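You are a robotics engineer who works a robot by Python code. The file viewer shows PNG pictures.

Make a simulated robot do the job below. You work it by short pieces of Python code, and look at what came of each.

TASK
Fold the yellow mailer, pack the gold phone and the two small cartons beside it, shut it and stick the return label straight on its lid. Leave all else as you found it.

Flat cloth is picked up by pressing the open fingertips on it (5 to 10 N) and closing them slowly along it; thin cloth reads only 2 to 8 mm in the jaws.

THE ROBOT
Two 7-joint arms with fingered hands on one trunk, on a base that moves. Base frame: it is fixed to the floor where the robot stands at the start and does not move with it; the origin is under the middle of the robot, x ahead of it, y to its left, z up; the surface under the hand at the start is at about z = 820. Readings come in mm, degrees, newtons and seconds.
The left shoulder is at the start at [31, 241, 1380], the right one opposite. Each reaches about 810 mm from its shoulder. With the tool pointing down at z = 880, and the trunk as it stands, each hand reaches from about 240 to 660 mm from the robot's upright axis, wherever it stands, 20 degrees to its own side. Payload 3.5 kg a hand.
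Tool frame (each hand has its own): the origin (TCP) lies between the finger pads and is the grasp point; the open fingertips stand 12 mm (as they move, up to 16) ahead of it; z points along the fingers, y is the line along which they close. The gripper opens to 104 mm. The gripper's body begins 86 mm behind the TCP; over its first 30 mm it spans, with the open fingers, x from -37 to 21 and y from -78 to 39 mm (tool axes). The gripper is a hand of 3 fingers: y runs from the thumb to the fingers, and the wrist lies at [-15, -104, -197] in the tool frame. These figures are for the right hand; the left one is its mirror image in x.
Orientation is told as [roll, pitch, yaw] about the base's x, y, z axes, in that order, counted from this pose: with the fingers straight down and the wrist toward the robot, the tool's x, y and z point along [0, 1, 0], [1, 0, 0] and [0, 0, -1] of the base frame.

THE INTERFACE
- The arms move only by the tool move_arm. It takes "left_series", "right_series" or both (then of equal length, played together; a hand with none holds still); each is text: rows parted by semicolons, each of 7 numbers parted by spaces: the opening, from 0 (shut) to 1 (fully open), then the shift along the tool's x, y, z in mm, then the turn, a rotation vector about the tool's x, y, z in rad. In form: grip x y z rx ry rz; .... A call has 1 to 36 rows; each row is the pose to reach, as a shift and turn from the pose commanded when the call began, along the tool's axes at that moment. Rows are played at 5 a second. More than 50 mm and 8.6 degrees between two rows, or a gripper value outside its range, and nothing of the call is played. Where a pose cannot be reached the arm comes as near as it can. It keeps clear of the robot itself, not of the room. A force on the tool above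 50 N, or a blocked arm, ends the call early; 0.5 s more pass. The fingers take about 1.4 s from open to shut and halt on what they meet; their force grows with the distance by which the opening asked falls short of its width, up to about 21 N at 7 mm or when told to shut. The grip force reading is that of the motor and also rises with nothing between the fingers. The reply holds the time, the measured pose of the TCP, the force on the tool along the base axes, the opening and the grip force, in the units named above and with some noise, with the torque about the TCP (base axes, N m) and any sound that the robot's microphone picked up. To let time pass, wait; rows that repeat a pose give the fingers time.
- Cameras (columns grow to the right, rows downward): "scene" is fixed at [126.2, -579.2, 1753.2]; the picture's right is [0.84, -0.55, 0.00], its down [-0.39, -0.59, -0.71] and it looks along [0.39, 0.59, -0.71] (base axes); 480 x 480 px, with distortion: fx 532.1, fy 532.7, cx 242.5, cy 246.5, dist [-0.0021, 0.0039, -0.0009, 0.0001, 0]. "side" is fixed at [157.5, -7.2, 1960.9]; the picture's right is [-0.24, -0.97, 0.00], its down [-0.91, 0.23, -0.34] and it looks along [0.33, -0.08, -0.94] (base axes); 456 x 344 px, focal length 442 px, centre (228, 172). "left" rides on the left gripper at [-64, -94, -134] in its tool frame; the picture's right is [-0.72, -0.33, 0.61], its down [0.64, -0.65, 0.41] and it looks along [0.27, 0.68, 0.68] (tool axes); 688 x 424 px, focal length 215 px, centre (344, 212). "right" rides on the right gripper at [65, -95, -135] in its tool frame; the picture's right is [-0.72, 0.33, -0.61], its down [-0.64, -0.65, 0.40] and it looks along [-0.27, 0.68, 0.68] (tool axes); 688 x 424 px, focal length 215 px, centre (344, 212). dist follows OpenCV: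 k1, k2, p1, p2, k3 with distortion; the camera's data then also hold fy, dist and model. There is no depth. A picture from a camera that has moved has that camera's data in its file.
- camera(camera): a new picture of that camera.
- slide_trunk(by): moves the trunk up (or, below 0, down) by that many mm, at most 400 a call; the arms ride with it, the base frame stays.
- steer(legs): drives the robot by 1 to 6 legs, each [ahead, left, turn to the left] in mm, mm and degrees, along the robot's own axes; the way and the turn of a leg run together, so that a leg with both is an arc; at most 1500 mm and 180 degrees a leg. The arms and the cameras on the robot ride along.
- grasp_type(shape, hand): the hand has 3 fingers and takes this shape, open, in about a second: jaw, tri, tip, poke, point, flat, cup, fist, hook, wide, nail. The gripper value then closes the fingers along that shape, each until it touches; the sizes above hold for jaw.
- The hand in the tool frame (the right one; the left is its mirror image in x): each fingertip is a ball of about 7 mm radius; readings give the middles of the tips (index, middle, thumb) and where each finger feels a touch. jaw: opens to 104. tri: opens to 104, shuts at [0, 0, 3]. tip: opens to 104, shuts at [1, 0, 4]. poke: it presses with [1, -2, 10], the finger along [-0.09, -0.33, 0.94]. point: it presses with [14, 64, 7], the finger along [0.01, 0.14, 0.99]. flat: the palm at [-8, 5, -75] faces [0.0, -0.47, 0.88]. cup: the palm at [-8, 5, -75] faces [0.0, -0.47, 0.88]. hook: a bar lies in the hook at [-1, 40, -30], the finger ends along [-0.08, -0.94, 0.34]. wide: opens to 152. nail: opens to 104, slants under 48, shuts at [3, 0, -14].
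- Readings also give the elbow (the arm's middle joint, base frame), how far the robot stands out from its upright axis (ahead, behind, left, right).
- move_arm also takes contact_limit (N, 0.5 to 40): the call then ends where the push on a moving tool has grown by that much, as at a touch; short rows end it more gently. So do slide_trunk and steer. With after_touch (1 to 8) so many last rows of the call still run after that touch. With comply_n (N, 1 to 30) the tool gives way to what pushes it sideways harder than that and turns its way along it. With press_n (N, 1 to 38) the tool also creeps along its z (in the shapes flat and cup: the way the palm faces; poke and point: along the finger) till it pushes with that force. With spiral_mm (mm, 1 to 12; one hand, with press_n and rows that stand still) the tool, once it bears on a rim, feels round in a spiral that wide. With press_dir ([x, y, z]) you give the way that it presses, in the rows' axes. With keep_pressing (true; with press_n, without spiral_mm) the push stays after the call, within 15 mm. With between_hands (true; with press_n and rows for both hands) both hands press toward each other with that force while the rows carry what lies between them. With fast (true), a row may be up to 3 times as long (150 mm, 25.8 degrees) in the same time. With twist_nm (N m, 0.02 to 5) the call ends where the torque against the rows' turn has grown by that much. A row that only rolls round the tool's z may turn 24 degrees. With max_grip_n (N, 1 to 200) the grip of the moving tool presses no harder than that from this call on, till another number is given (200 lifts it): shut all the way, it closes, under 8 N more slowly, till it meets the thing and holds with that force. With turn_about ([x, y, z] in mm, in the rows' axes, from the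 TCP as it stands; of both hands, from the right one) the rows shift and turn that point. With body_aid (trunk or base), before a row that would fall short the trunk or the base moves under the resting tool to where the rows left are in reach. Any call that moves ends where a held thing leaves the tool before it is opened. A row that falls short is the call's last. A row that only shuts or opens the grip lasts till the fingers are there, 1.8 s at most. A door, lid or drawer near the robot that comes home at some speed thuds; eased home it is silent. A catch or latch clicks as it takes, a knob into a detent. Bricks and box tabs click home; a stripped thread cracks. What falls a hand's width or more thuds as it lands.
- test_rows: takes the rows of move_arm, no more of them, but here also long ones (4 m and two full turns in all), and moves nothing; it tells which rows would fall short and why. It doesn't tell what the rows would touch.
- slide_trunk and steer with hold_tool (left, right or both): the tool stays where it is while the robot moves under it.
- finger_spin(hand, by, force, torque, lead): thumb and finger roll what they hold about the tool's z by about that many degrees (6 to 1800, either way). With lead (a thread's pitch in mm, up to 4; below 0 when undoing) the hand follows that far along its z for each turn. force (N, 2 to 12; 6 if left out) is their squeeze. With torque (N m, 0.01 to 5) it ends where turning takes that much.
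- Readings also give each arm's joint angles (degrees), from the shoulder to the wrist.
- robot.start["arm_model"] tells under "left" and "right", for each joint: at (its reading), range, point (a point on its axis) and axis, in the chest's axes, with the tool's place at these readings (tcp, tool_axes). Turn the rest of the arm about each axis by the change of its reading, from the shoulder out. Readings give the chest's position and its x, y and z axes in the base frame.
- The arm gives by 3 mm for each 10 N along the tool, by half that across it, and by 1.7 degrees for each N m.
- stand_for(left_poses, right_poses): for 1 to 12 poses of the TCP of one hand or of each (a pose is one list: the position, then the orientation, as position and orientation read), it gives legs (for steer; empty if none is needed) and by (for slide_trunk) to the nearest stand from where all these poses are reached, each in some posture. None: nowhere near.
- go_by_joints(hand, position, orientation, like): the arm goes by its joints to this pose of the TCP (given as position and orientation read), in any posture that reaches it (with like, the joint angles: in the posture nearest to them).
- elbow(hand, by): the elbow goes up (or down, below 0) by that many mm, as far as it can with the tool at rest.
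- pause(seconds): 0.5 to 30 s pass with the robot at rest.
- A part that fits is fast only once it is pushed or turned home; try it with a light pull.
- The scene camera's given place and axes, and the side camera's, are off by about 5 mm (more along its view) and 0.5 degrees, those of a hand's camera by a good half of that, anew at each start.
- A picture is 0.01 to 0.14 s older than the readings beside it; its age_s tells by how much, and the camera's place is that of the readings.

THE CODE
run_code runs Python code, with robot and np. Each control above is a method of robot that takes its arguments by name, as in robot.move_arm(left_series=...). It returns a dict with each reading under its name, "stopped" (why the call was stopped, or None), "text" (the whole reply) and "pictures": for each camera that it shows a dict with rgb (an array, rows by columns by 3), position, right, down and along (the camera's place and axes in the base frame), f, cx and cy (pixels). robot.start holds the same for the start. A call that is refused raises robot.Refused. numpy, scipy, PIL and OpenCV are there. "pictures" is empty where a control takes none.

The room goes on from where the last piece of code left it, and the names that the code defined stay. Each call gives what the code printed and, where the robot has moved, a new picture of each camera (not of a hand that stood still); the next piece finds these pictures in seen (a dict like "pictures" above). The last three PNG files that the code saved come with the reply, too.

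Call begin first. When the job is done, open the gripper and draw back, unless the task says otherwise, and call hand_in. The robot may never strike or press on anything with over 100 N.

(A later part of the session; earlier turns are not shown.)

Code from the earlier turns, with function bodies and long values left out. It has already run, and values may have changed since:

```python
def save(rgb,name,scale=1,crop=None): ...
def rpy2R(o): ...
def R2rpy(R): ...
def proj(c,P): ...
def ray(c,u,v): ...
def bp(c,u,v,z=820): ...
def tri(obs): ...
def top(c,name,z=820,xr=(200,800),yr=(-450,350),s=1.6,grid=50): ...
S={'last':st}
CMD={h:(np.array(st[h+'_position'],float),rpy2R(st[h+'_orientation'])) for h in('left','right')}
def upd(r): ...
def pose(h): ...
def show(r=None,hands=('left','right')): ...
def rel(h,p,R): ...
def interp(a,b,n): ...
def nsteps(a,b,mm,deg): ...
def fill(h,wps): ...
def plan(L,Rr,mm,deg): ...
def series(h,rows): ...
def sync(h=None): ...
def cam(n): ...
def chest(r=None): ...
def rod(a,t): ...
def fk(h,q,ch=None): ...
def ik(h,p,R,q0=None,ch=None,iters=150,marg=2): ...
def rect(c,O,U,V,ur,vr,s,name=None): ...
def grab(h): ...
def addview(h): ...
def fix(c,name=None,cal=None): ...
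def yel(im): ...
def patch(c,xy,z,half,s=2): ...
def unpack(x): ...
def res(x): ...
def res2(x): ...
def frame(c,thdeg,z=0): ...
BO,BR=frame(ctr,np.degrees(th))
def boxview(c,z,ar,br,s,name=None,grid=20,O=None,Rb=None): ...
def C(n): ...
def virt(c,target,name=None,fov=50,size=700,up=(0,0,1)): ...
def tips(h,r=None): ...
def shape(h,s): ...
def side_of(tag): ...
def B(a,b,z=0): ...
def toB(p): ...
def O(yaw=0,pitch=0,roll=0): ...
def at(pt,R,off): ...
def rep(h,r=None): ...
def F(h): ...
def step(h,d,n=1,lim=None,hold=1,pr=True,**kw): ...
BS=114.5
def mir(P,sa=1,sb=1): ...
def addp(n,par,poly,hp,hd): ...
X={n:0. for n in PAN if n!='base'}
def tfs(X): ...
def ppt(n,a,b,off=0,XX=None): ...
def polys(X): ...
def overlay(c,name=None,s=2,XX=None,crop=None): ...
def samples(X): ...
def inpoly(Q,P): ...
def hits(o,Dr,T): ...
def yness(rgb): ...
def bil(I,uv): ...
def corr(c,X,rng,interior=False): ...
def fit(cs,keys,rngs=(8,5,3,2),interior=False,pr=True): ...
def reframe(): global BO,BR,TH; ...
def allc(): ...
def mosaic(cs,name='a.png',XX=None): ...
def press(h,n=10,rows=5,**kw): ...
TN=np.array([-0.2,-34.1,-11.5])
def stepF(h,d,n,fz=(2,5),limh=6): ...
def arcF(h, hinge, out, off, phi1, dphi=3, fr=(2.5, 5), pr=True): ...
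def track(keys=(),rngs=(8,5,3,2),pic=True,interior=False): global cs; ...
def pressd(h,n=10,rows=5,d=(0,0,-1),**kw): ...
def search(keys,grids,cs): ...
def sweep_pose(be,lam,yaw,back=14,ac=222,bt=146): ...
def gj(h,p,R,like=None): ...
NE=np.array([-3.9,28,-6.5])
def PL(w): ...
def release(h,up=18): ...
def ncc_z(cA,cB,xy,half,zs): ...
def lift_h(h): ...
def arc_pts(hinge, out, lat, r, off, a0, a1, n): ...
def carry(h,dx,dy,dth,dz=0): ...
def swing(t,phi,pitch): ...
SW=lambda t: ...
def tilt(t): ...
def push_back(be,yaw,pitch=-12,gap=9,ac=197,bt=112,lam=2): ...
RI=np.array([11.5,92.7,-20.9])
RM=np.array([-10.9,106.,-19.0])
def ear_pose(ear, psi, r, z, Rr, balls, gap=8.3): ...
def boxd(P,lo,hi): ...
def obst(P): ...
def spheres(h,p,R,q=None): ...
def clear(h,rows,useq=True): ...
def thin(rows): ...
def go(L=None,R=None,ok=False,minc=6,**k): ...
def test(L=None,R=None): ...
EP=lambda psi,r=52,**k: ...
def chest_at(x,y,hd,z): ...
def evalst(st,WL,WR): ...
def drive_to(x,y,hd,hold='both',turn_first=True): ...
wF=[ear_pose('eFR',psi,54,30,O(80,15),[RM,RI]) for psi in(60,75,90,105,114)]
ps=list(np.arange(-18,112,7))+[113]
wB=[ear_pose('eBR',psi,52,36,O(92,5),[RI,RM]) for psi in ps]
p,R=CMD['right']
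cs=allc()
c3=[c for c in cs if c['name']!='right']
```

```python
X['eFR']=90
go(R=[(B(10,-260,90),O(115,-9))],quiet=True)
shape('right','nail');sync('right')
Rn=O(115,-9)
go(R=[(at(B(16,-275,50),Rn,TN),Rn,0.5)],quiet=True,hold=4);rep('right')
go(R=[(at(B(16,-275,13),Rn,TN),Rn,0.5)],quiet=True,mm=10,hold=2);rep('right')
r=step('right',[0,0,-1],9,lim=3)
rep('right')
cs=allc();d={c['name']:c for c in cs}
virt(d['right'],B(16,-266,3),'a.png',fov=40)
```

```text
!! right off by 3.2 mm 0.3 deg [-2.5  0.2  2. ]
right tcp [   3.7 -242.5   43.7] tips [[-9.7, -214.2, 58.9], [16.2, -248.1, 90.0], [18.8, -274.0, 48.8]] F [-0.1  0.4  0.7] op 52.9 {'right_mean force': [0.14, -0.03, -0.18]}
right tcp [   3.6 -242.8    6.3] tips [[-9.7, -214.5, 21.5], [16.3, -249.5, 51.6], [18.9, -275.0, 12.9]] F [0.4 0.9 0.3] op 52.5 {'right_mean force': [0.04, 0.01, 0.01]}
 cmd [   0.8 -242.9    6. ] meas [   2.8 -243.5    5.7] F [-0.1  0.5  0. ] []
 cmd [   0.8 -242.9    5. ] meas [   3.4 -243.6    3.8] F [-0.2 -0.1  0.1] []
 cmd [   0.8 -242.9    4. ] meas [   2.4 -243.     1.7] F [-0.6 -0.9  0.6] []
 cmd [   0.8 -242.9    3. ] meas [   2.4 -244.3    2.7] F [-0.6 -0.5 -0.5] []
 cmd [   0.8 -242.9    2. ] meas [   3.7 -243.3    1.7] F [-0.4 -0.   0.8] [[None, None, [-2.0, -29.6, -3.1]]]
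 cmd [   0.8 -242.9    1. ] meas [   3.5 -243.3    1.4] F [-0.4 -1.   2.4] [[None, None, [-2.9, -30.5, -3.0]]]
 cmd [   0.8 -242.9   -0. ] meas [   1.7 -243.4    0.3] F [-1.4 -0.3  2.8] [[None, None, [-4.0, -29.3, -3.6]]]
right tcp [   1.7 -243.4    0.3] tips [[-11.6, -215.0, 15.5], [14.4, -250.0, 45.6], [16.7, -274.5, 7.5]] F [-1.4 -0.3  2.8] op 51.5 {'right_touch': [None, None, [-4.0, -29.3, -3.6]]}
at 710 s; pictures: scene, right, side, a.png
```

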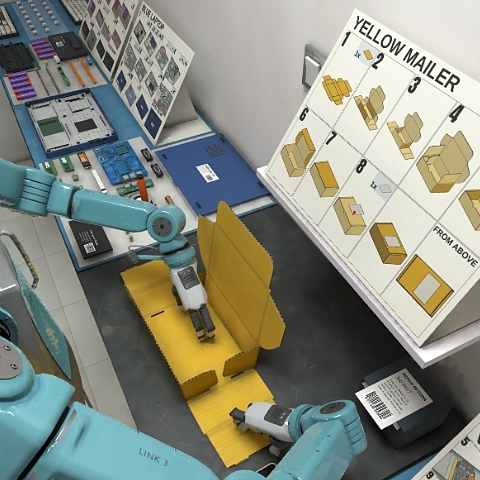

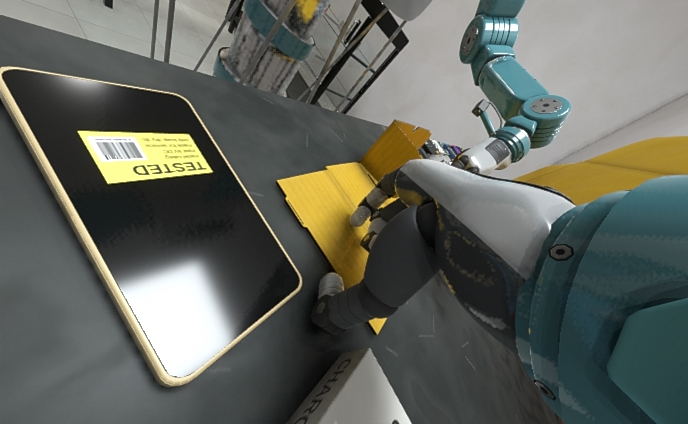

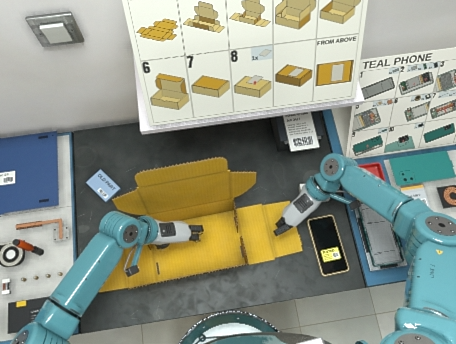

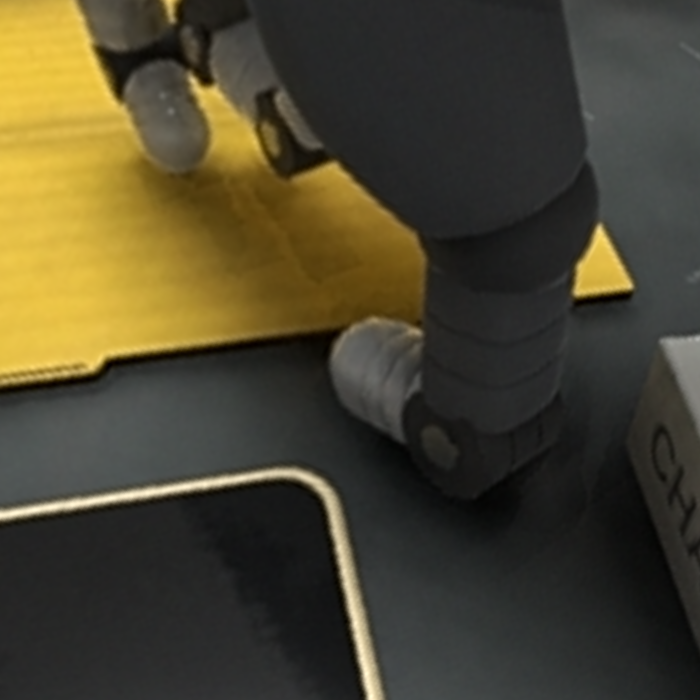

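```python
step('right',[0,0,-0.7])
stepF('right',[0,1],16,fz=(3,5),limh=5.5)
rep('right');rep('left')
cs=allc();d={c['name']:c for c in cs}
virt(d['right'],B(16,-266,3),'a.png',fov=40)
```

```text
!! right off by 3.0 mm 0.2 deg [ 2.6 -0.5  1.4]
 cmd [   0.8 -242.9   -0.7] meas [   3.5 -243.3    0.7] F [-0.6 -0.1  4.3] [[None, None, [-2.9, -30.3, -4.0]]]
  !! right off by 3.3 mm 0.3 deg [ 2.5 -1.7  1.4]
 cmd [   0.8 -241.9   -0.7] meas [   3.4 -243.5    0.7] F [-1.2 -1.3  5. ] [[None, None, [-2.5, -30.5, -3.9]]]
 cmd [   0.8 -240.9   -0.7] meas [   3.1 -241.8    0.4] F [-0.7 -0.9  4. ] [[None, None, [-2.6, -30.8, -3.8]]]
  !! right off by 3.2 mm 0.6 deg [ 2.5 -1.6  1.1]
 cmd [   0.8 -239.9   -0.7] meas [   3.4 -241.4    0.4] F [ 0.9 -1.5  6.6] [[None, None, [-3.9, -29.9, -4.3]]]
  !! right off by 4.2 mm 0.6 deg [ 2.7 -3.   0.8]
 cmd [   0.8 -238.9   -0.2] meas [   3.7 -241.8    0.6] F [ 1.1 -2.5  5. ] [[None, None, [-2.0, -29.7, -3.2]]]
  !! right off by 5.2 mm 0.7 deg [ 4.6 -1.9  1.4]
 cmd [   0.8 -237.9   -0.2] meas [   5.5 -239.6    1.2] F [ 1.  -2.8  7.7] [[None, None, [-1.8, -30.6, -3.0]]]
  !! right off by 3.9 mm 0.7 deg [ 3.3 -1.8  1.2]
 cmd [   0.8 -236.9    0.3] meas [   4.2 -238.6    1.5] F [ 1.2 -0.8  5.6] [[None, None, [-0.6, -31.4, -3.4]]]
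 cmd [   0.8 -235.9    0.8] meas [   2.8 -235.8    0. ] F [-0.2 -0.7  1.2] [[None, None, [-0.5, -29.7, -3.4]]]
 cmd [   0.8 -234.9    0.3] meas [   2.9 -236.2    0. ] F [-0.5  0.1  1.8] [[None, None, [-2.0, -29.9, -4.3]]]
 cmd [   0.8 -233.9   -0.2] meas [   3.  -235.7    0.3] F [-0.1 -2.2  5.1] [[None, None, [-1.9, -29.5, -3.9]]]
 cmd [   0.8 -232.9    0.3] meas [   1.2 -235.4    1.2] F [ 0.4 -1.6  2.1] [[None, None, [-1.3, -29.8, -3.2]]]
 cmd [   0.8 -231.9   -0.2] meas [   3.2 -233.4    0.7] F [ 0.8 -1.6  4.2] [[None, None, [-0.7, -31.7, -3.7]]]
  !! right off by 4.7 mm 0.6 deg [ 3.7 -2.6  1.4]
 cmd [   0.8 -230.9   -0.2] meas [   4.6 -233.4    1.2] F [ 0.1 -3.9  6.1] [[None, None, [0.2, -29.6, -3.9]]]
  !! right off by 4.9 mm 0.6 deg [ 3.4 -3.4  0.9]
 cmd [   0.8 -229.9    0.3] meas [   4.4 -233.2    1.2] F [ 0.8 -5.5  4.3] [[None, None, [0.3, -29.2, -4.3]]]
right tcp [   4.4 -233.2    1.2] tips [[-8.9, -204.7, 16.2], [16.7, -239.8, 46.6], [16.5, -265.6, 8.3]] F [ 0.8 -5.5  4.3] op 51.4 {'right_touch': [None, None, [0.3, -29.2, -4.3]]}
left tcp [13.3 45.4 14.1] tips [[10.2, -0.9, 9.1], [27.0, -1.3, 11.3], [10.5, 88.7, 10.7]] F [ 0.2 -2.3 16.5] op 76.9 {'left_touch': [[-9.5, 49.8, 10.9], [9.7, 47.2, 10.6], [-4.3, -49.1, 11.6]]}
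at 720 s; pictures: scene, right, side, a.png
```

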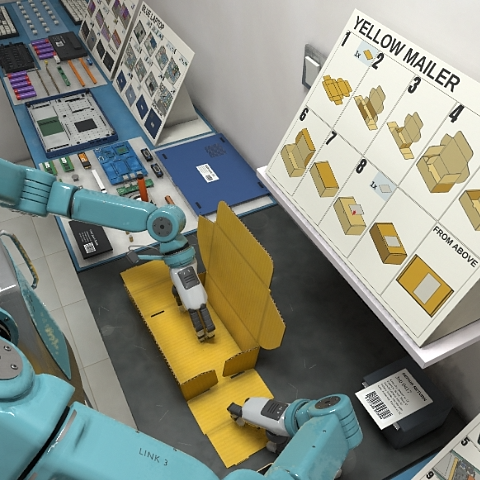

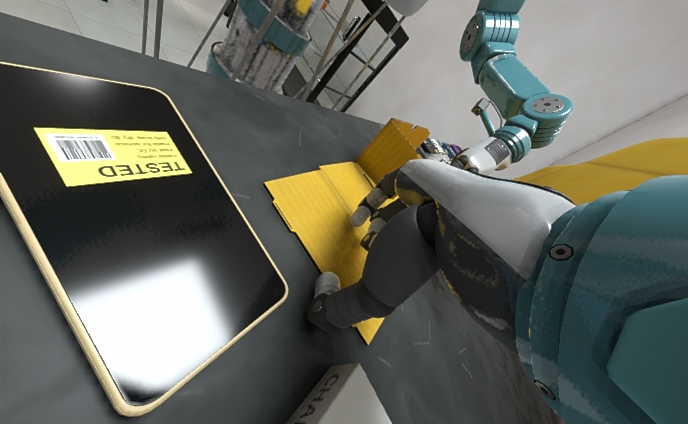

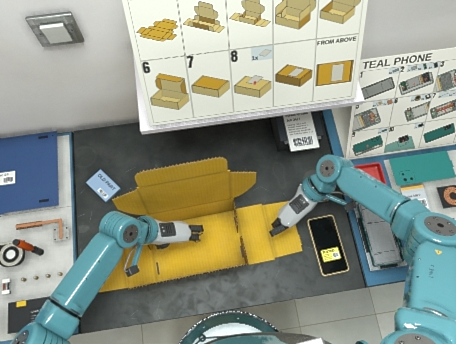

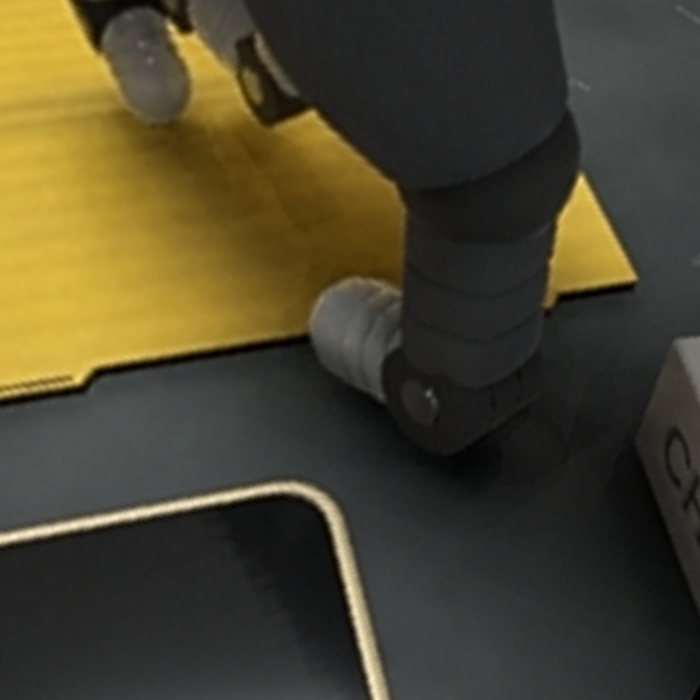

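```python
step('right',[0,1,0]);
arcF('right',B(0,-114.5,1),-BR[:,1],NE,14,dphi=1.5,fr=(2.5,4.5))
rep('right')
cs=allc();X['sideR']=12;fit(cs,['sideR','stripR','inR'],(8,5,3,2));mosaic(cs)
```

```text
!! right off by 4.1 mm 0.6 deg [ 1.3 -3.8  0.6]
 cmd [   0.8 -228.9    0.3] meas [   2.3 -232.7    0.9] F [-1.3 -6.4  5.3] [[None, None, [-0.2, -30.5, -3.7]]]
  phi 6 rad 89.2 Fr 6.9 Ft 4.5 [None, None, [-0.2, -30.5, -3.7]]
  phi 8 rad 89.9 Fr 4.4 Ft -0.3 [None, None, [1.0, -30.2, -6.1]]
  phi 9 rad 89.9 Fr 5.0 Ft -0.3 [None, None, [0.3, -30.1, -5.8]]
  phi 11 rad 90.6 Fr 3.4 Ft -0.5 [None, None, [-0.5, -29.9, -5.8]]
  phi 12 rad 90.6 Fr 4.3 Ft -0.4 [None, None, [0.7, -30.4, -6.4]]
  phi 14 rad 90.6 Fr 4.2 Ft -0.6 [None, None, [0.7, -30.3, -5.8]]
right tcp [   3.5 -230.9   13.3] tips [[-9.8, -202.5, 28.5], [15.8, -237.7, 58.6], [15.9, -263.8, 20.3]] F [-0.1 -4.7  0.6] op 50.9 {'right_touch': [None, None, [0.8, -30.3, -5.0]]}
fit {'sideR': 1.9, 'stripR': -33.3, 'inR': 44.0} [265, 225, 113, 145] med 0.5
at 725 s; pictures: scene, right, side, a.png
```

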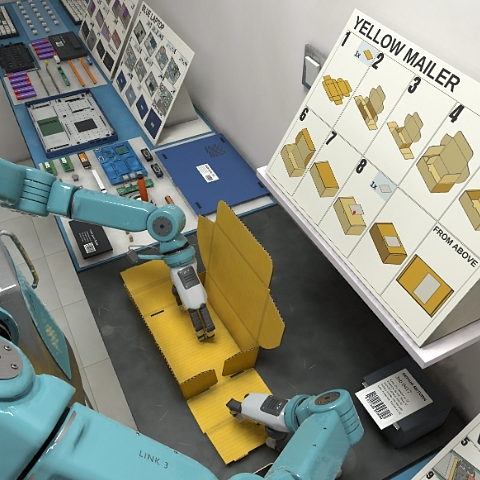

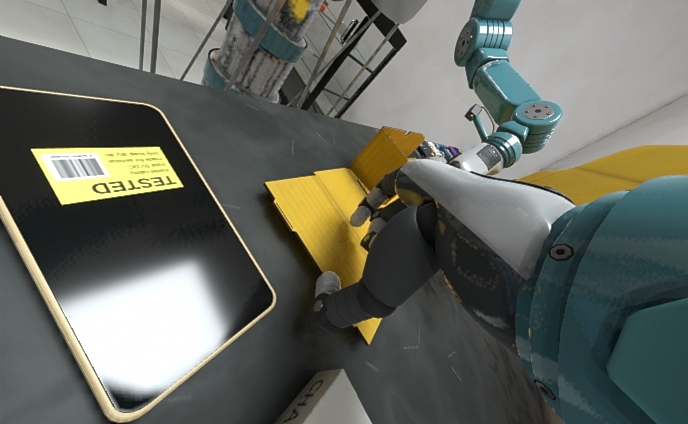

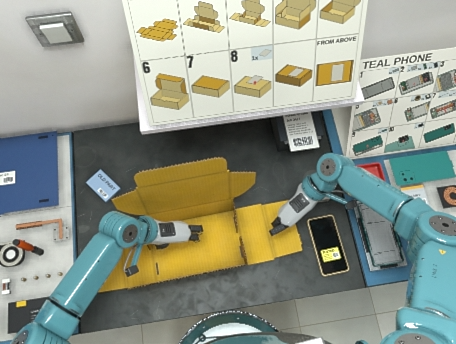

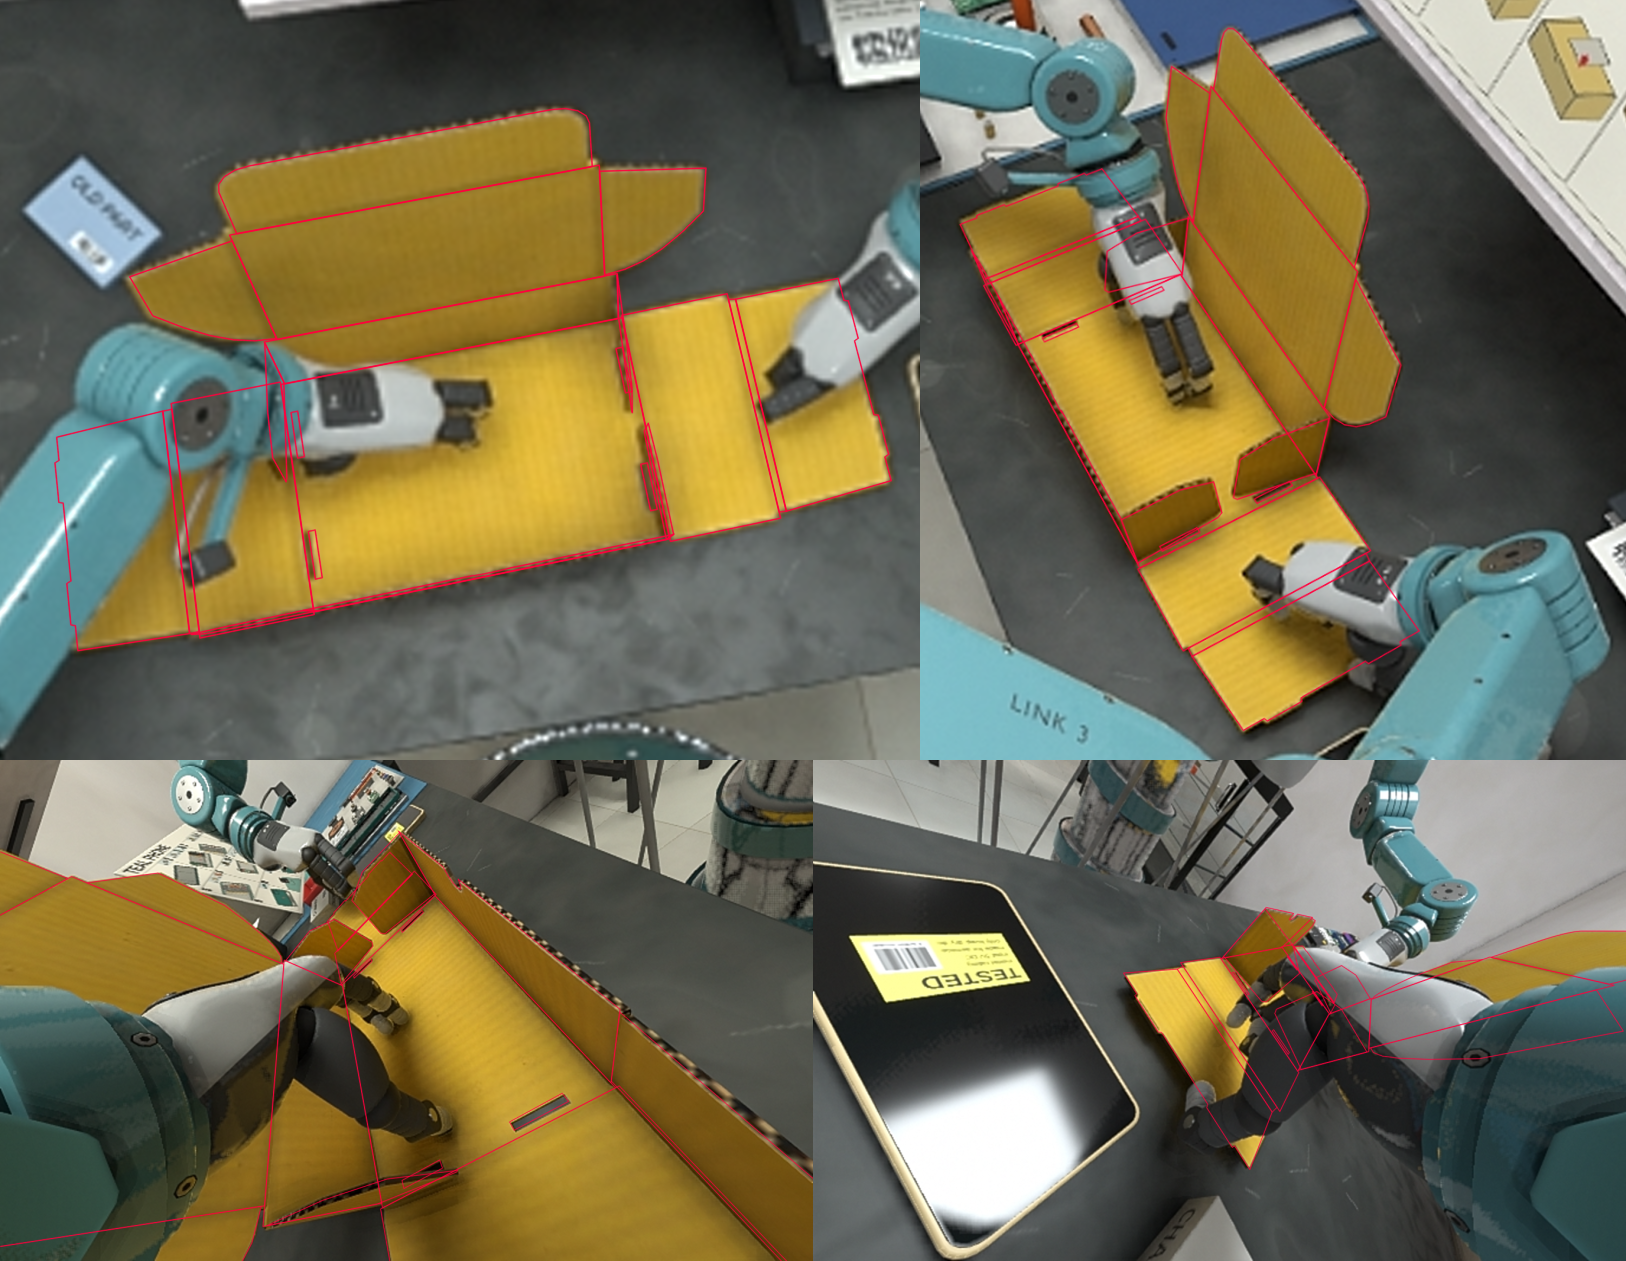

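```python
print(NE)
NTH=np.array([0.5,-29.8,-4.8])
arcF('right',B(0,-114.5+2,1),-BR[:,1],NTH,32,dphi=1.5,fr=(2.0,3.8))
rep('right')
cs=allc();X.update(sideR=20,stripR=12,inR=12);fit(cs,['x','y','th','sideR','inR'],(12,8,5,3,2));mosaic(cs)
```

```text
[-3.9 28.  -6.5]
  phi 5 rad 143.3 Fr 4.7 Ft 0.2 [None, None, [0.8, -30.3, -5.0]]
  phi 7 rad 144.0 Fr 4.1 Ft -0.3 [None, None, [0.9, -30.1, -6.0]]
  phi 8 rad 144.7 Fr 3.1 Ft -0.9 [None, None, [0.1, -30.0, -6.4]]
  phi 10 rad 144.7 Fr 3.0 Ft 0.4 [None, None, [0.2, -29.4, -6.4]]
  phi 11 rad 144.7 Fr 2.1 Ft -0.5 [None, None, [-1.3, -29.8, -5.6]]
  phi 13 rad 144.7 Fr 2.1 Ft -0.2 [None, None, [-0.4, -30.0, -5.0]]
  phi 14 rad 144.7 Fr 2.4 Ft -0.3 [None, None, [-0.9, -30.2, -5.1]]
  phi 16 rad 144.7 Fr 2.4 Ft -0.9 [None, None, [-1.2, -29.9, -4.2]]
  phi 17 rad 144.7 Fr 2.4 Ft -0.8 [None, None, [-1.0, -30.6, -5.6]]
  phi 19 rad 144.7 Fr 1.8 Ft -0.1 [None, None, [-1.1, -30.5, -4.3]]
  phi 20 rad 144.0 Fr 2.2 Ft -0.5 [None, None, [-0.6, -28.7, -5.7]]
  phi 22 rad 144.0 Fr 1.1 Ft -1.2 [None, None, [-1.0, -29.9, -6.7]]
  phi 23 rad 143.3 Fr 2.9 Ft -1.7 [None, None, [-1.6, -30.0, -6.2]]
  phi 25 rad 143.3 Fr 2.6 Ft -0.5 [None, None, [-0.9, -30.1, -4.5]]
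  phi 26 rad 143.3 Fr 2.7 Ft -0.5 [None, None, [-0.8, -28.6, -4.9]]
  phi 28 rad 143.3 Fr 1.1 Ft -1.7 [None, None, [-0.9, -28.7, -5.5]]
  phi 29 rad 142.6 Fr 2.4 Ft -0.8 [None, None, [-0.5, -30.7, -4.8]]
  phi 31 rad 142.6 Fr 2.0 Ft -1.2 [None, None, [0.0, -29.8, -5.1]]
right tcp [   2.  -206.3   74.8] tips [[-11.3, -178.0, 90.1], [14.3, -213.3, 120.1], [15.3, -239.7, 81.4]] F [-0.5 -1.7 -0.2] op 51.3 {'right_touch': [None, None, [-0.3, -30.1, -5.3]]}
fit {'x': 388.7, 'y': 9.9, 'th': -3.1, 'sideR': 20.1, 'inR': 14.6} [264, 207, 127, 143] med 0.51
at 737 s; pictures: scene, right, side, a.png
```

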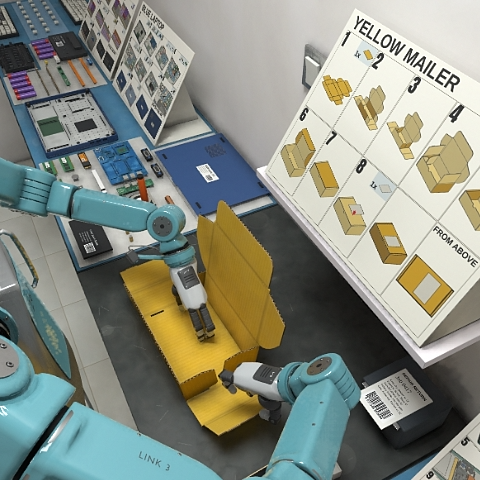

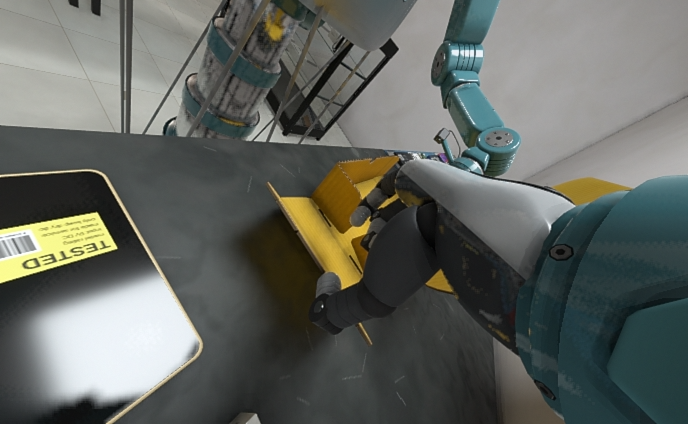

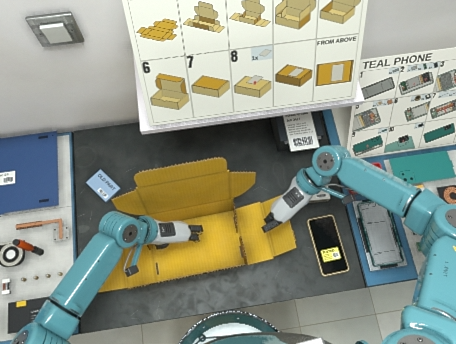

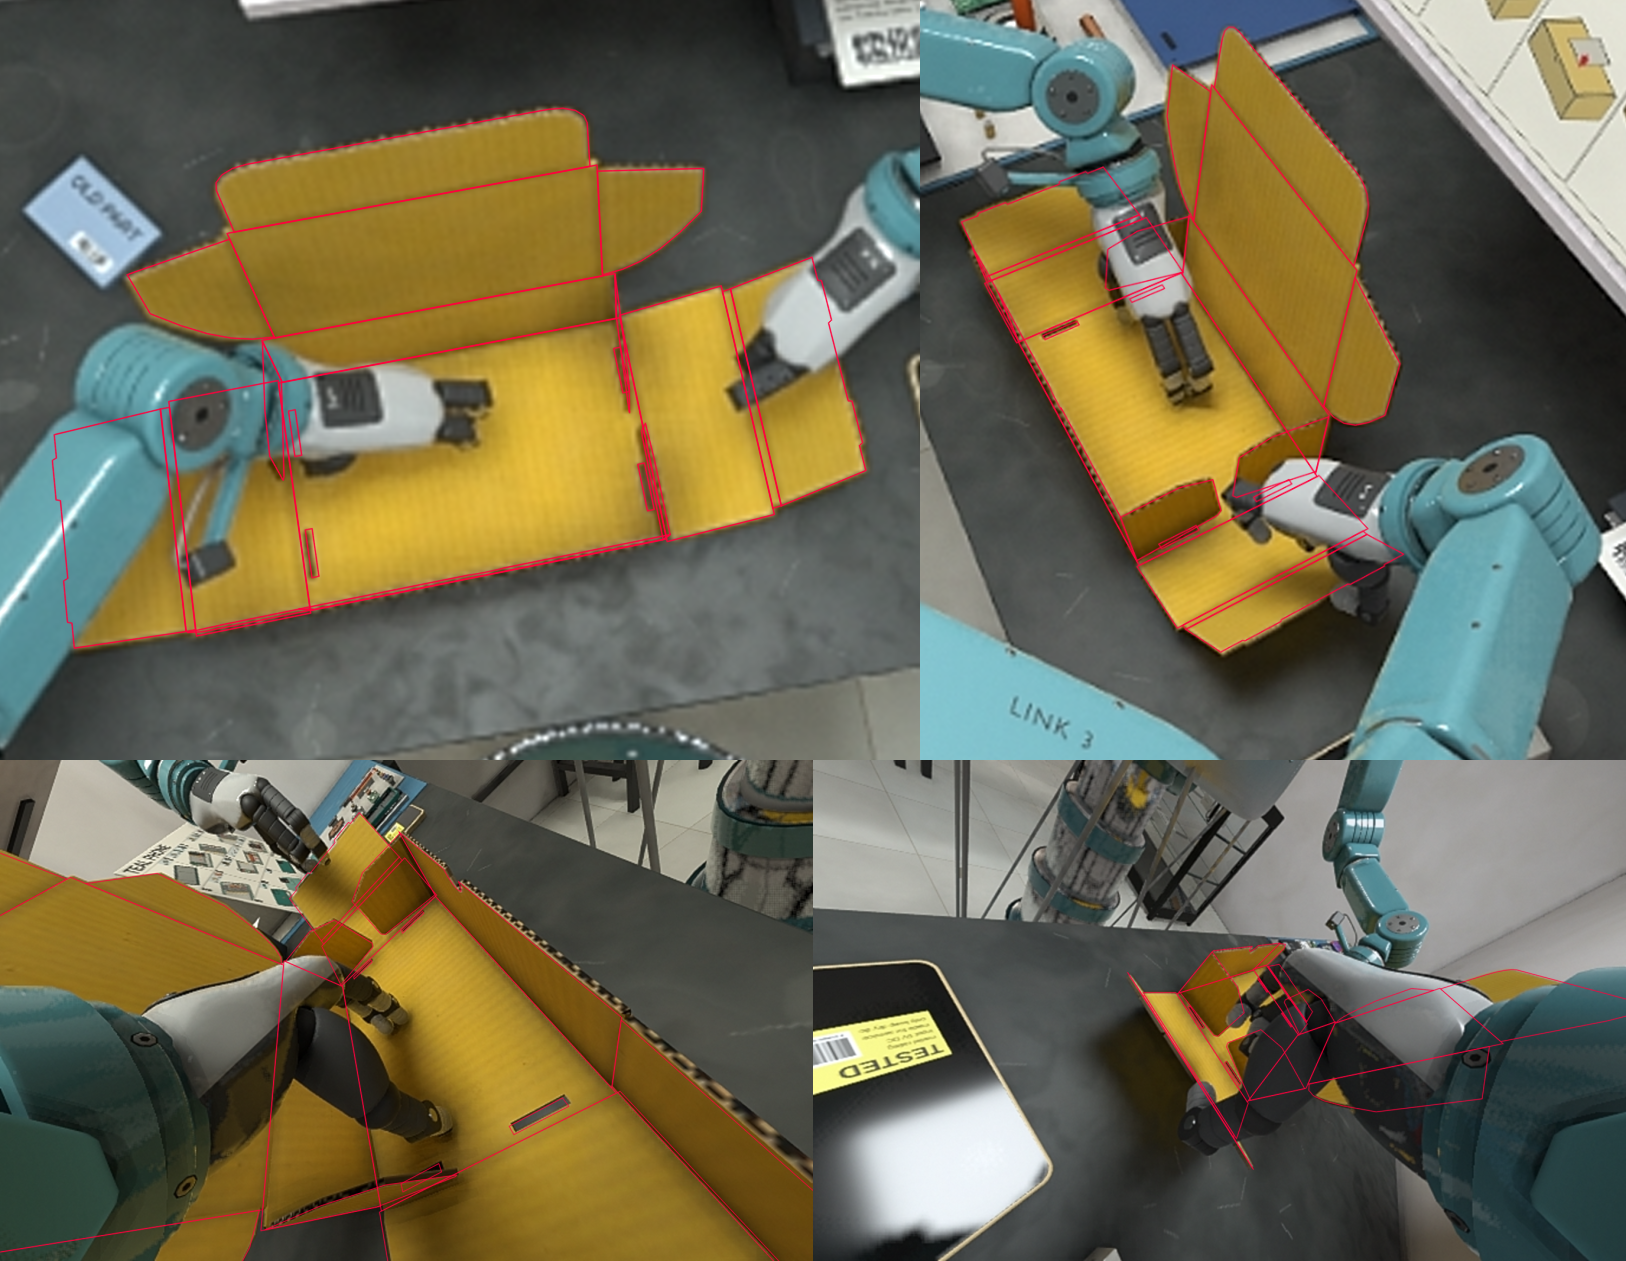

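```python
arcF('right',B(0,-114.5+2,1),-BR[:,1],NTH,64,dphi=2,fr=(1.5,3.2))
rep('right')
cs=allc();X.update(sideR=52,stripR=12,inR=14);fit(cs,['x','y','th','sideR','inR'],(12,8,5,3,2));mosaic(cs)
```

```text
phi 32 rad 142.6 Fr 1.4 Ft -1.1 [None, None, [-0.3, -30.1, -5.3]]
  phi 34 rad 141.9 Fr 2.6 Ft -0.8 [None, None, [0.7, -31.0, -5.0]]
  phi 36 rad 141.9 Fr 2.9 Ft -1.5 [None, None, [-1.7, -31.2, -4.2]]
  phi 38 rad 141.9 Fr 2.4 Ft -1.4 [None, None, [-0.8, -29.3, -5.1]]
  phi 40 rad 141.9 Fr 1.0 Ft -1.0 [None, None, [0.0, -30.4, -5.0]]
  phi 42 rad 141.2 Fr 2.5 Ft -0.6 [None, None, [0.9, -30.3, -4.7]]
  phi 44 rad 141.2 Fr 1.2 Ft -0.9 [None, None, [0.4, -31.6, -5.2]]
  phi 46 rad 140.5 Fr 3.2 Ft -1.6 [None, None, [-0.3, -31.5, -5.0]]
  phi 48 rad 140.5 Fr 2.8 Ft -0.5 [None, None, [-1.0, -29.4, -5.8]]
  phi 50 rad 140.5 Fr 2.3 Ft -0.4 [None, None, [-0.9, -29.6, -6.1]]
  phi 52 rad 140.5 Fr 2.3 Ft -1.5 [None, None, [-1.4, -29.7, -4.5]]
  phi 54 rad 140.5 Fr 1.3 Ft -1.1 [None, None, [-1.6, -29.8, -4.9]]
  phi 56 rad 139.8 Fr 2.9 Ft -0.4 [None, None, [-1.4, -29.5, -6.7]]
  phi 58 rad 139.8 Fr 1.2 Ft -0.8 [None, None, [-1.2, -30.0, -4.8]]
  phi 60 rad 139.1 Fr 2.4 Ft -0.3 [None, None, [-1.1, -29.8, -4.8]]
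  phi 62 rad 139.1 Fr 1.4 Ft -1.0 [None, None, [-0.6, -28.4, -4.4]]
right tcp [   2.8 -145.3  124.7] tips [[-10.6, -117.0, 139.9], [15.1, -152.1, 170.1], [15.9, -178.3, 132.4]] F [ 0.2 -2.   1. ] op 51.3 {'right_touch': [None, None, [-1.3, -28.7, -7.0]]}
fit {'x': 388.5, 'y': 9.7, 'th': -2.9, 'sideR': 48.2, 'inR': 25.7} [251, 177, 127, 115] med 0.48
at 747 s; pictures: scene, right, side, a.png
```

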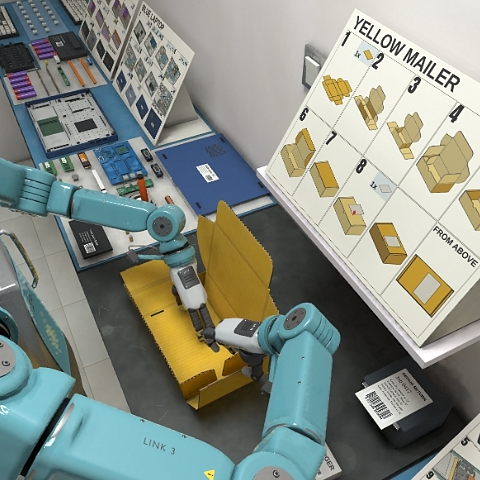

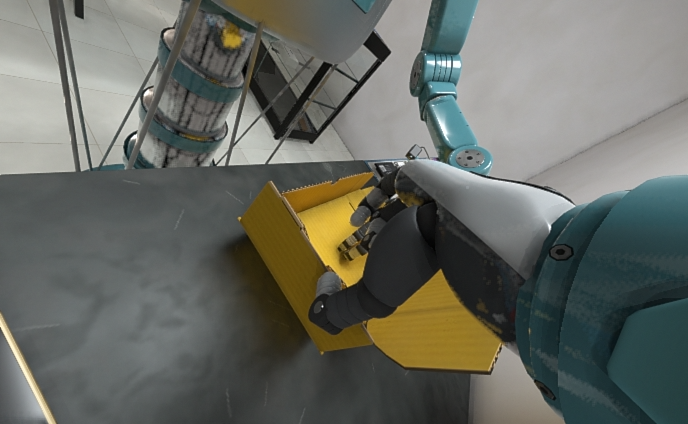

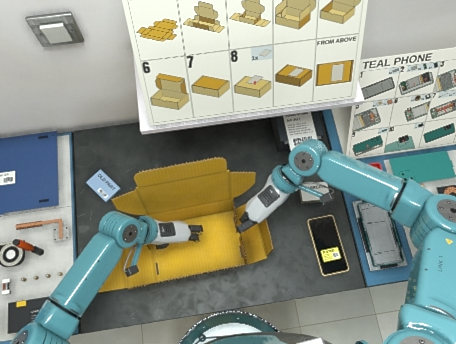

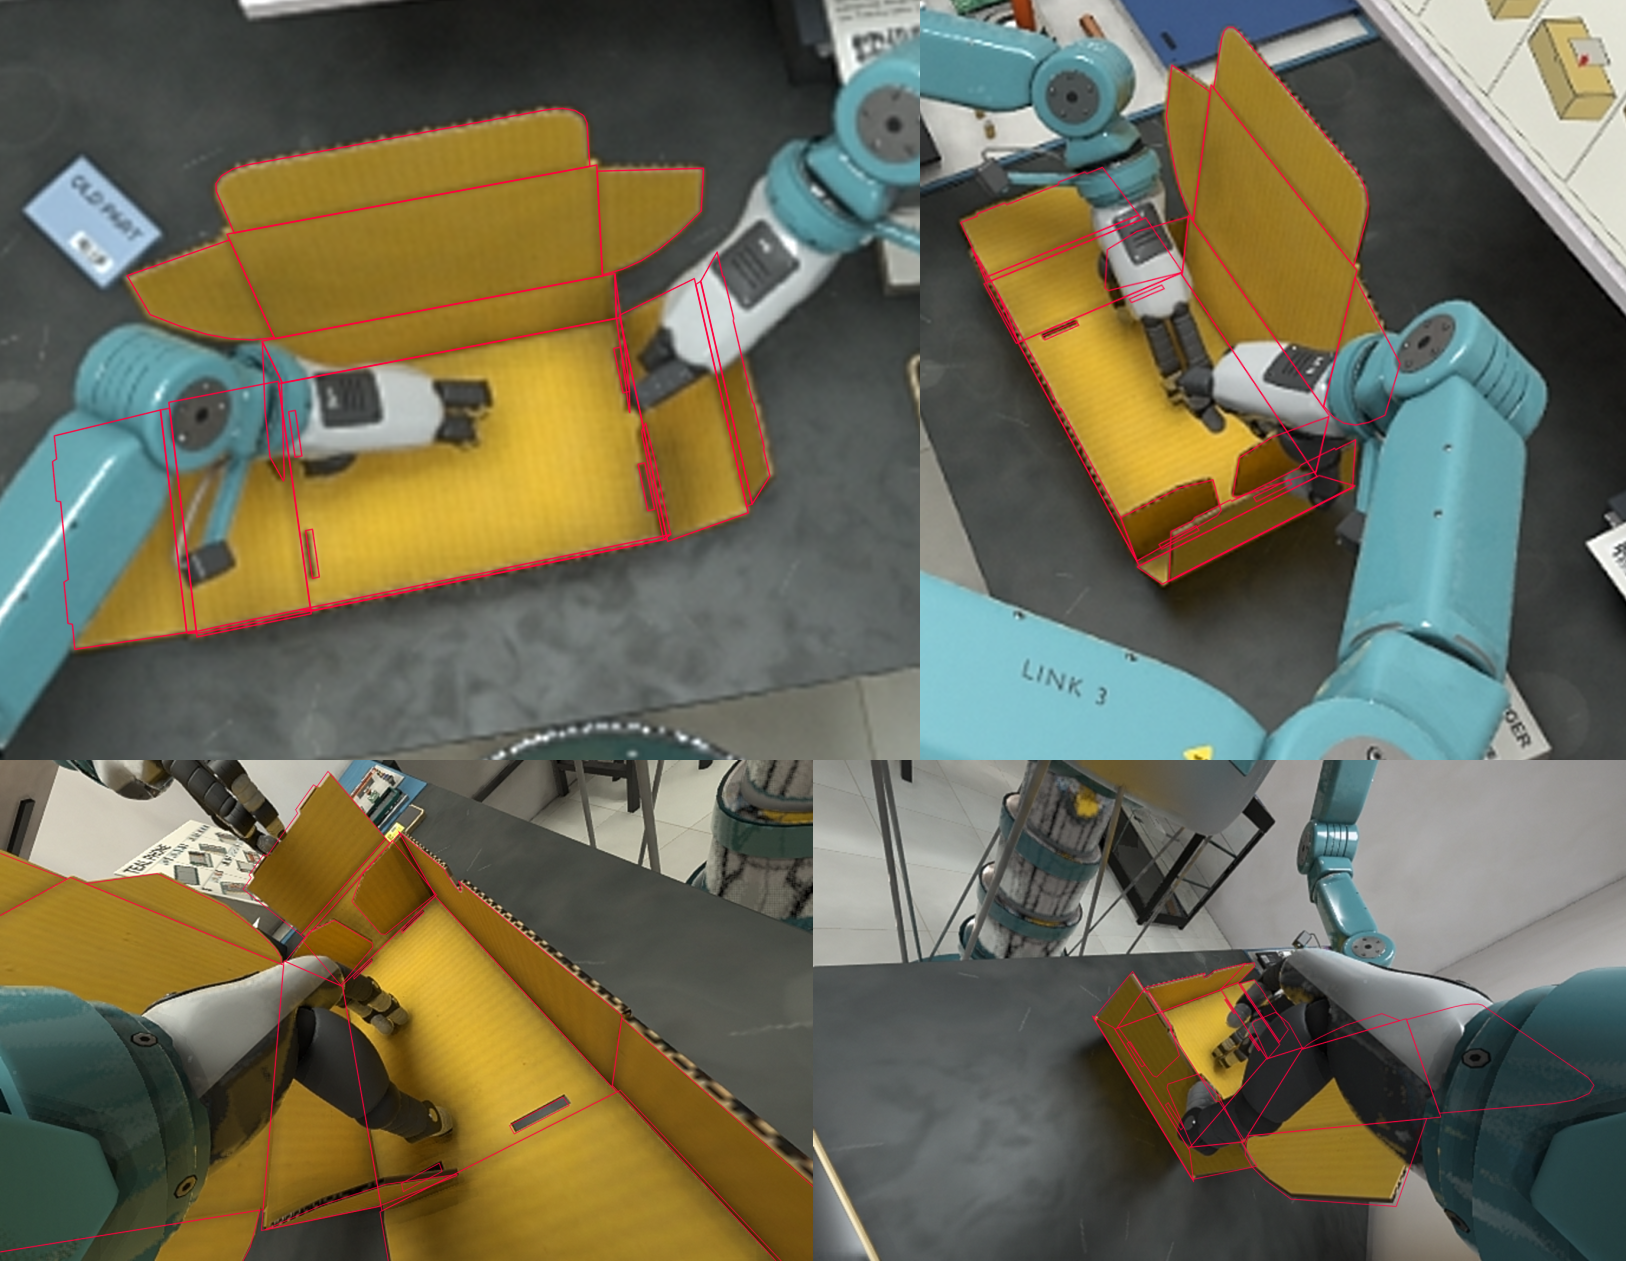

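```python
upd(robot.pause(seconds=5))
p,R=CMD['right'];hg=B(16,-112.5,1)
def arcp(phi,r): return hg-BR[:,1]*r*np.cos(np.radians(phi))+[0,0,r*np.sin(np.radians(phi))]
go(R=[(arcp(f,r)-R@NTH,) for f,r in[(56,141),(48,144),(42,149),(42,175)]],quiet=True,mm=12,hold=2)
go(R=[(B(0,-270,130),O(92,0))],quiet=True,hold=2)
cs=allc();X.update(sideR=25,stripR=5,inR=7);fit(cs,['x','y','th','sideR','inR'],(15,12,8,5,3,2));mosaic(cs)
```

```text
fit {'x': 388.3, 'y': 9.7, 'th': -2.9, 'sideR': 30.5, 'inR': 6.8} [271, 220, 139, 207] med 0.46
at 756 s; pictures: scene, right, side, a.png
```

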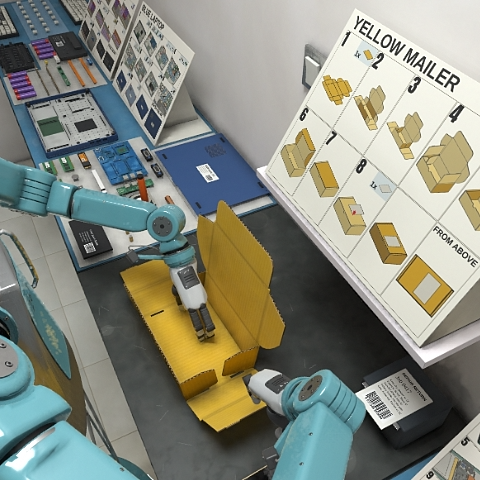

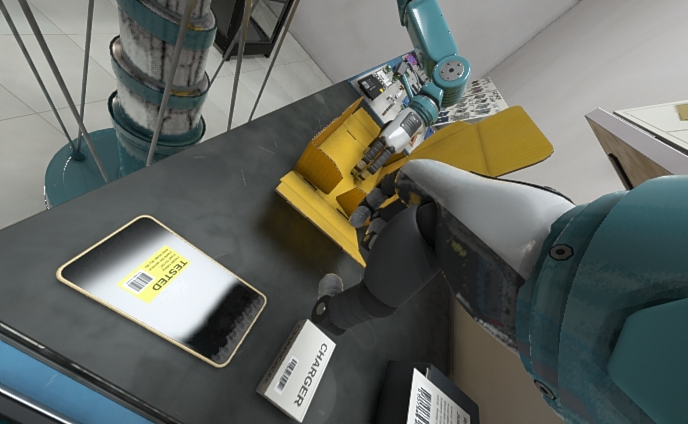

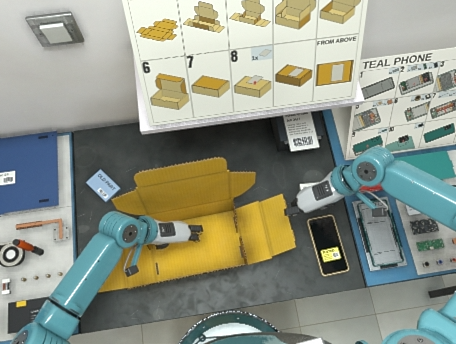

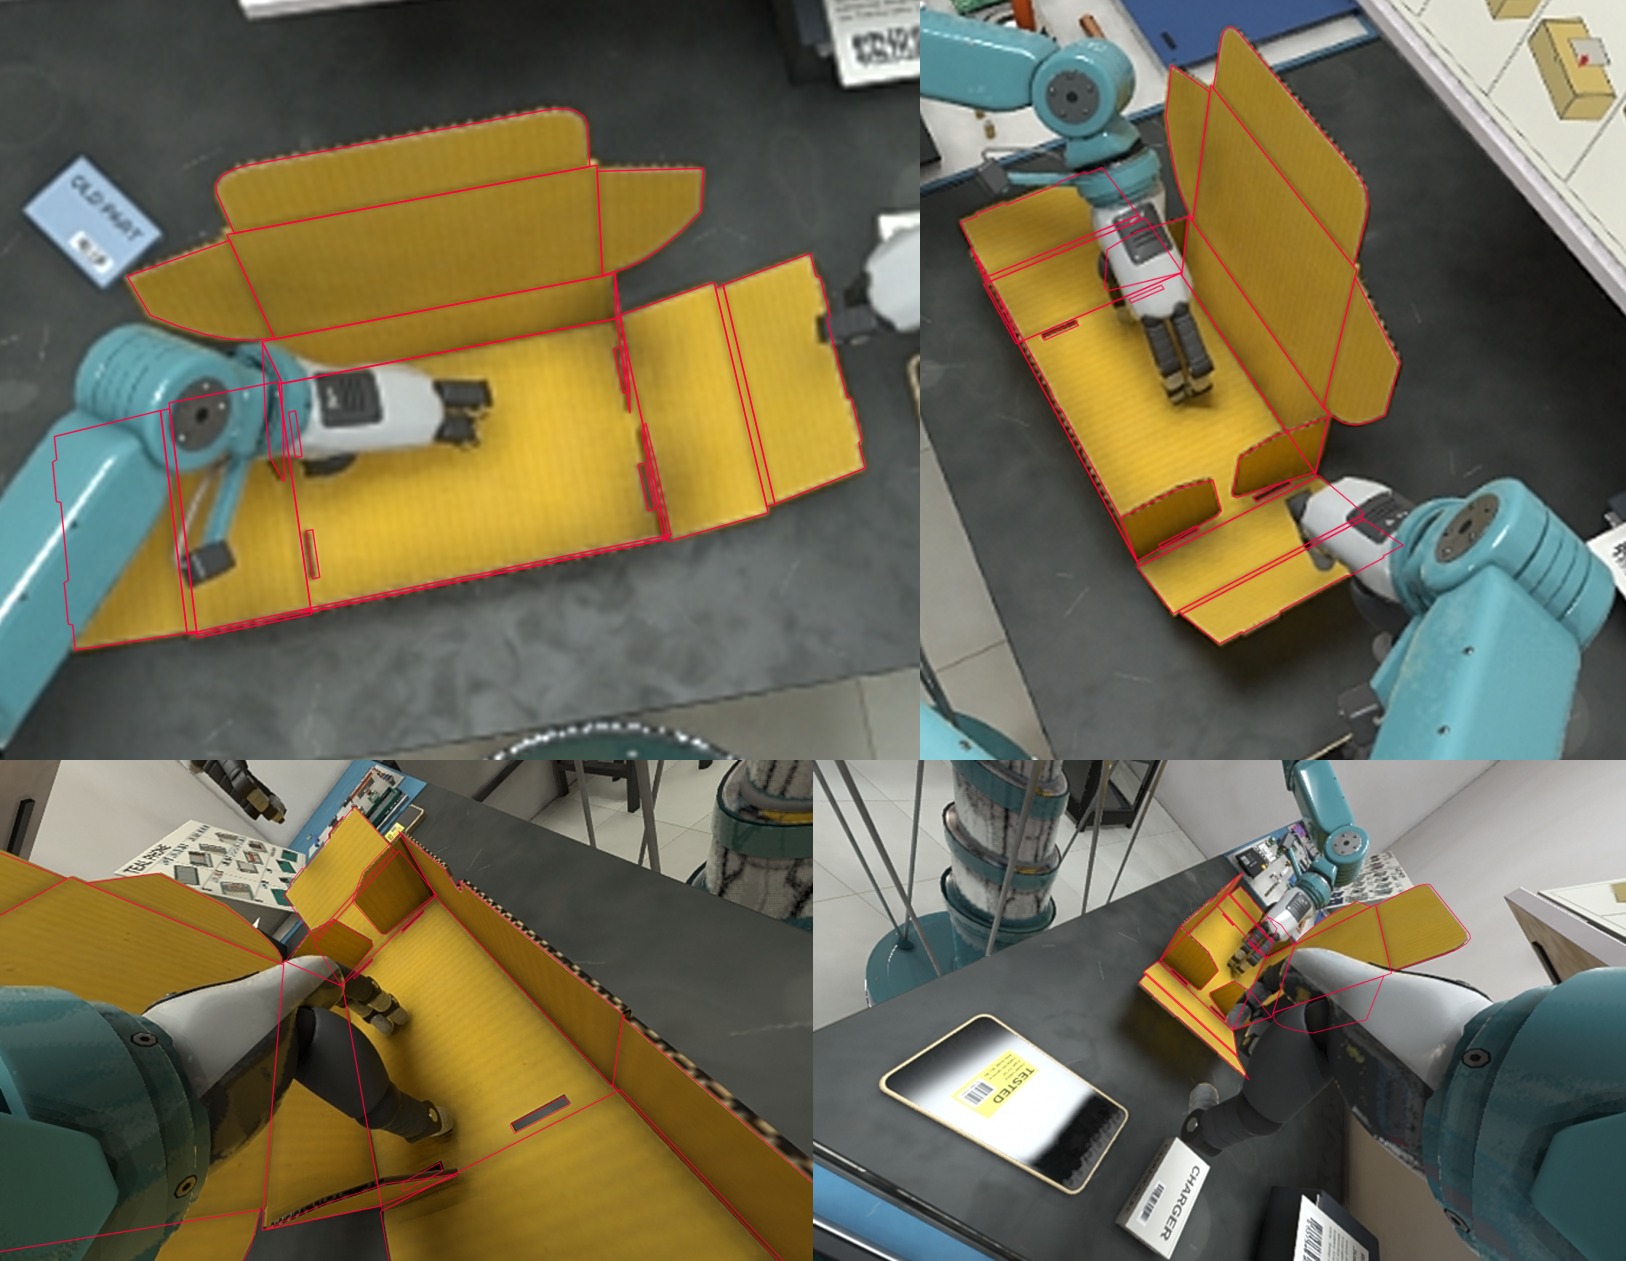

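```python
reframe()
def FT(g): return np.array([0,7+52*g,3.5])
def TH(g): return np.array([0,-8-52*g,2.5])
def roll_pt(th,be,r,gap=8.2):
    t=np.radians(th);c2=np.array([72*np.cos(t),1+72*np.sin(t)]);t2=np.radians(th+be/2);c3=c2+6*np.array([np.cos(t2),np.sin(t2)])
    t3=np.radians(th+be);return c3+r*np.array([np.cos(t3),np.sin(t3)])+gap*np.array([np.sin(t3),-np.cos(t3)])
def fpose(sb,uz,pitch,g,a=0):
    Rr=O(-90*sb,pitch);return (at(B(a,sb*(BS+uz[0]),uz[1]),Rr,FT(g)),Rr,g)
go(R=[(B(0,-300,120),O(90,-15))],quiet=True)
shape('right','jaw');sync('right')
go(R=[fpose(-1,(148,110),-15,0.55)],quiet=True,hold=4)
go(R=[fpose(-1,(142,62),-15,0.55)],quiet=True,hold=1);rep('right')
for th,be in[(30,12),(40,28),(52,33),(64,35),(76,35),(88,35)]:
    go(R=[fpose(-1,roll_pt(th,be,48),-15,0.55)],quiet=True,mm=10,hold=1);print(th,be,roll_pt(th,be,48),F('right'),S['last'].get('right_touch'))
cs=allc();X.update(sideR=88,stripR=17,inR=18);fit(cs,['sideR','inR'],(12,8,5,3,2));mosaic(cs)
```

```text
!! right off by 3.5 mm 0.2 deg [ 3.3 -1.1  0.1]
right tcp [  -1.2 -290.4   54.8] tips [[-6.5, -254.5, 60.5], [10.2, -256.1, 59.6], [-2.1, -324.9, 43.2]] F [-0.4  0.2 -1.1] op 56.8 {}
30 12 [108.4  66.6] [ 1.   0.2 -0.5] None
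40 28 [84.3 93.6] [-0.1  0.2 -0.4] [None, [-10.8, 62.0, -25.5], None]
52 33 [ 58.9 110.4] [ 0.6 -0.1  0. ] [None, [-10.6, 60.0, -18.4], None]
64 35 [ 33.  120.3] [ 0.4 -0.8 -0.3] [None, [-9.8, 56.6, -4.1], None]
76 35 [  7.5 124.6] [ 0.5 -0.4  0.8] [None, [-10.8, 54.9, -4.5], None]
88 35 [-18.4 123.5] [-0.1 -1.6  0. ] [None, [-12.0, 53.6, -3.3], None]
fit {'sideR': 89.8, 'inR': 17.8} [271, 164, 112, 167] med 0.5
at 767 s; pictures: scene, right, side, a.png
```

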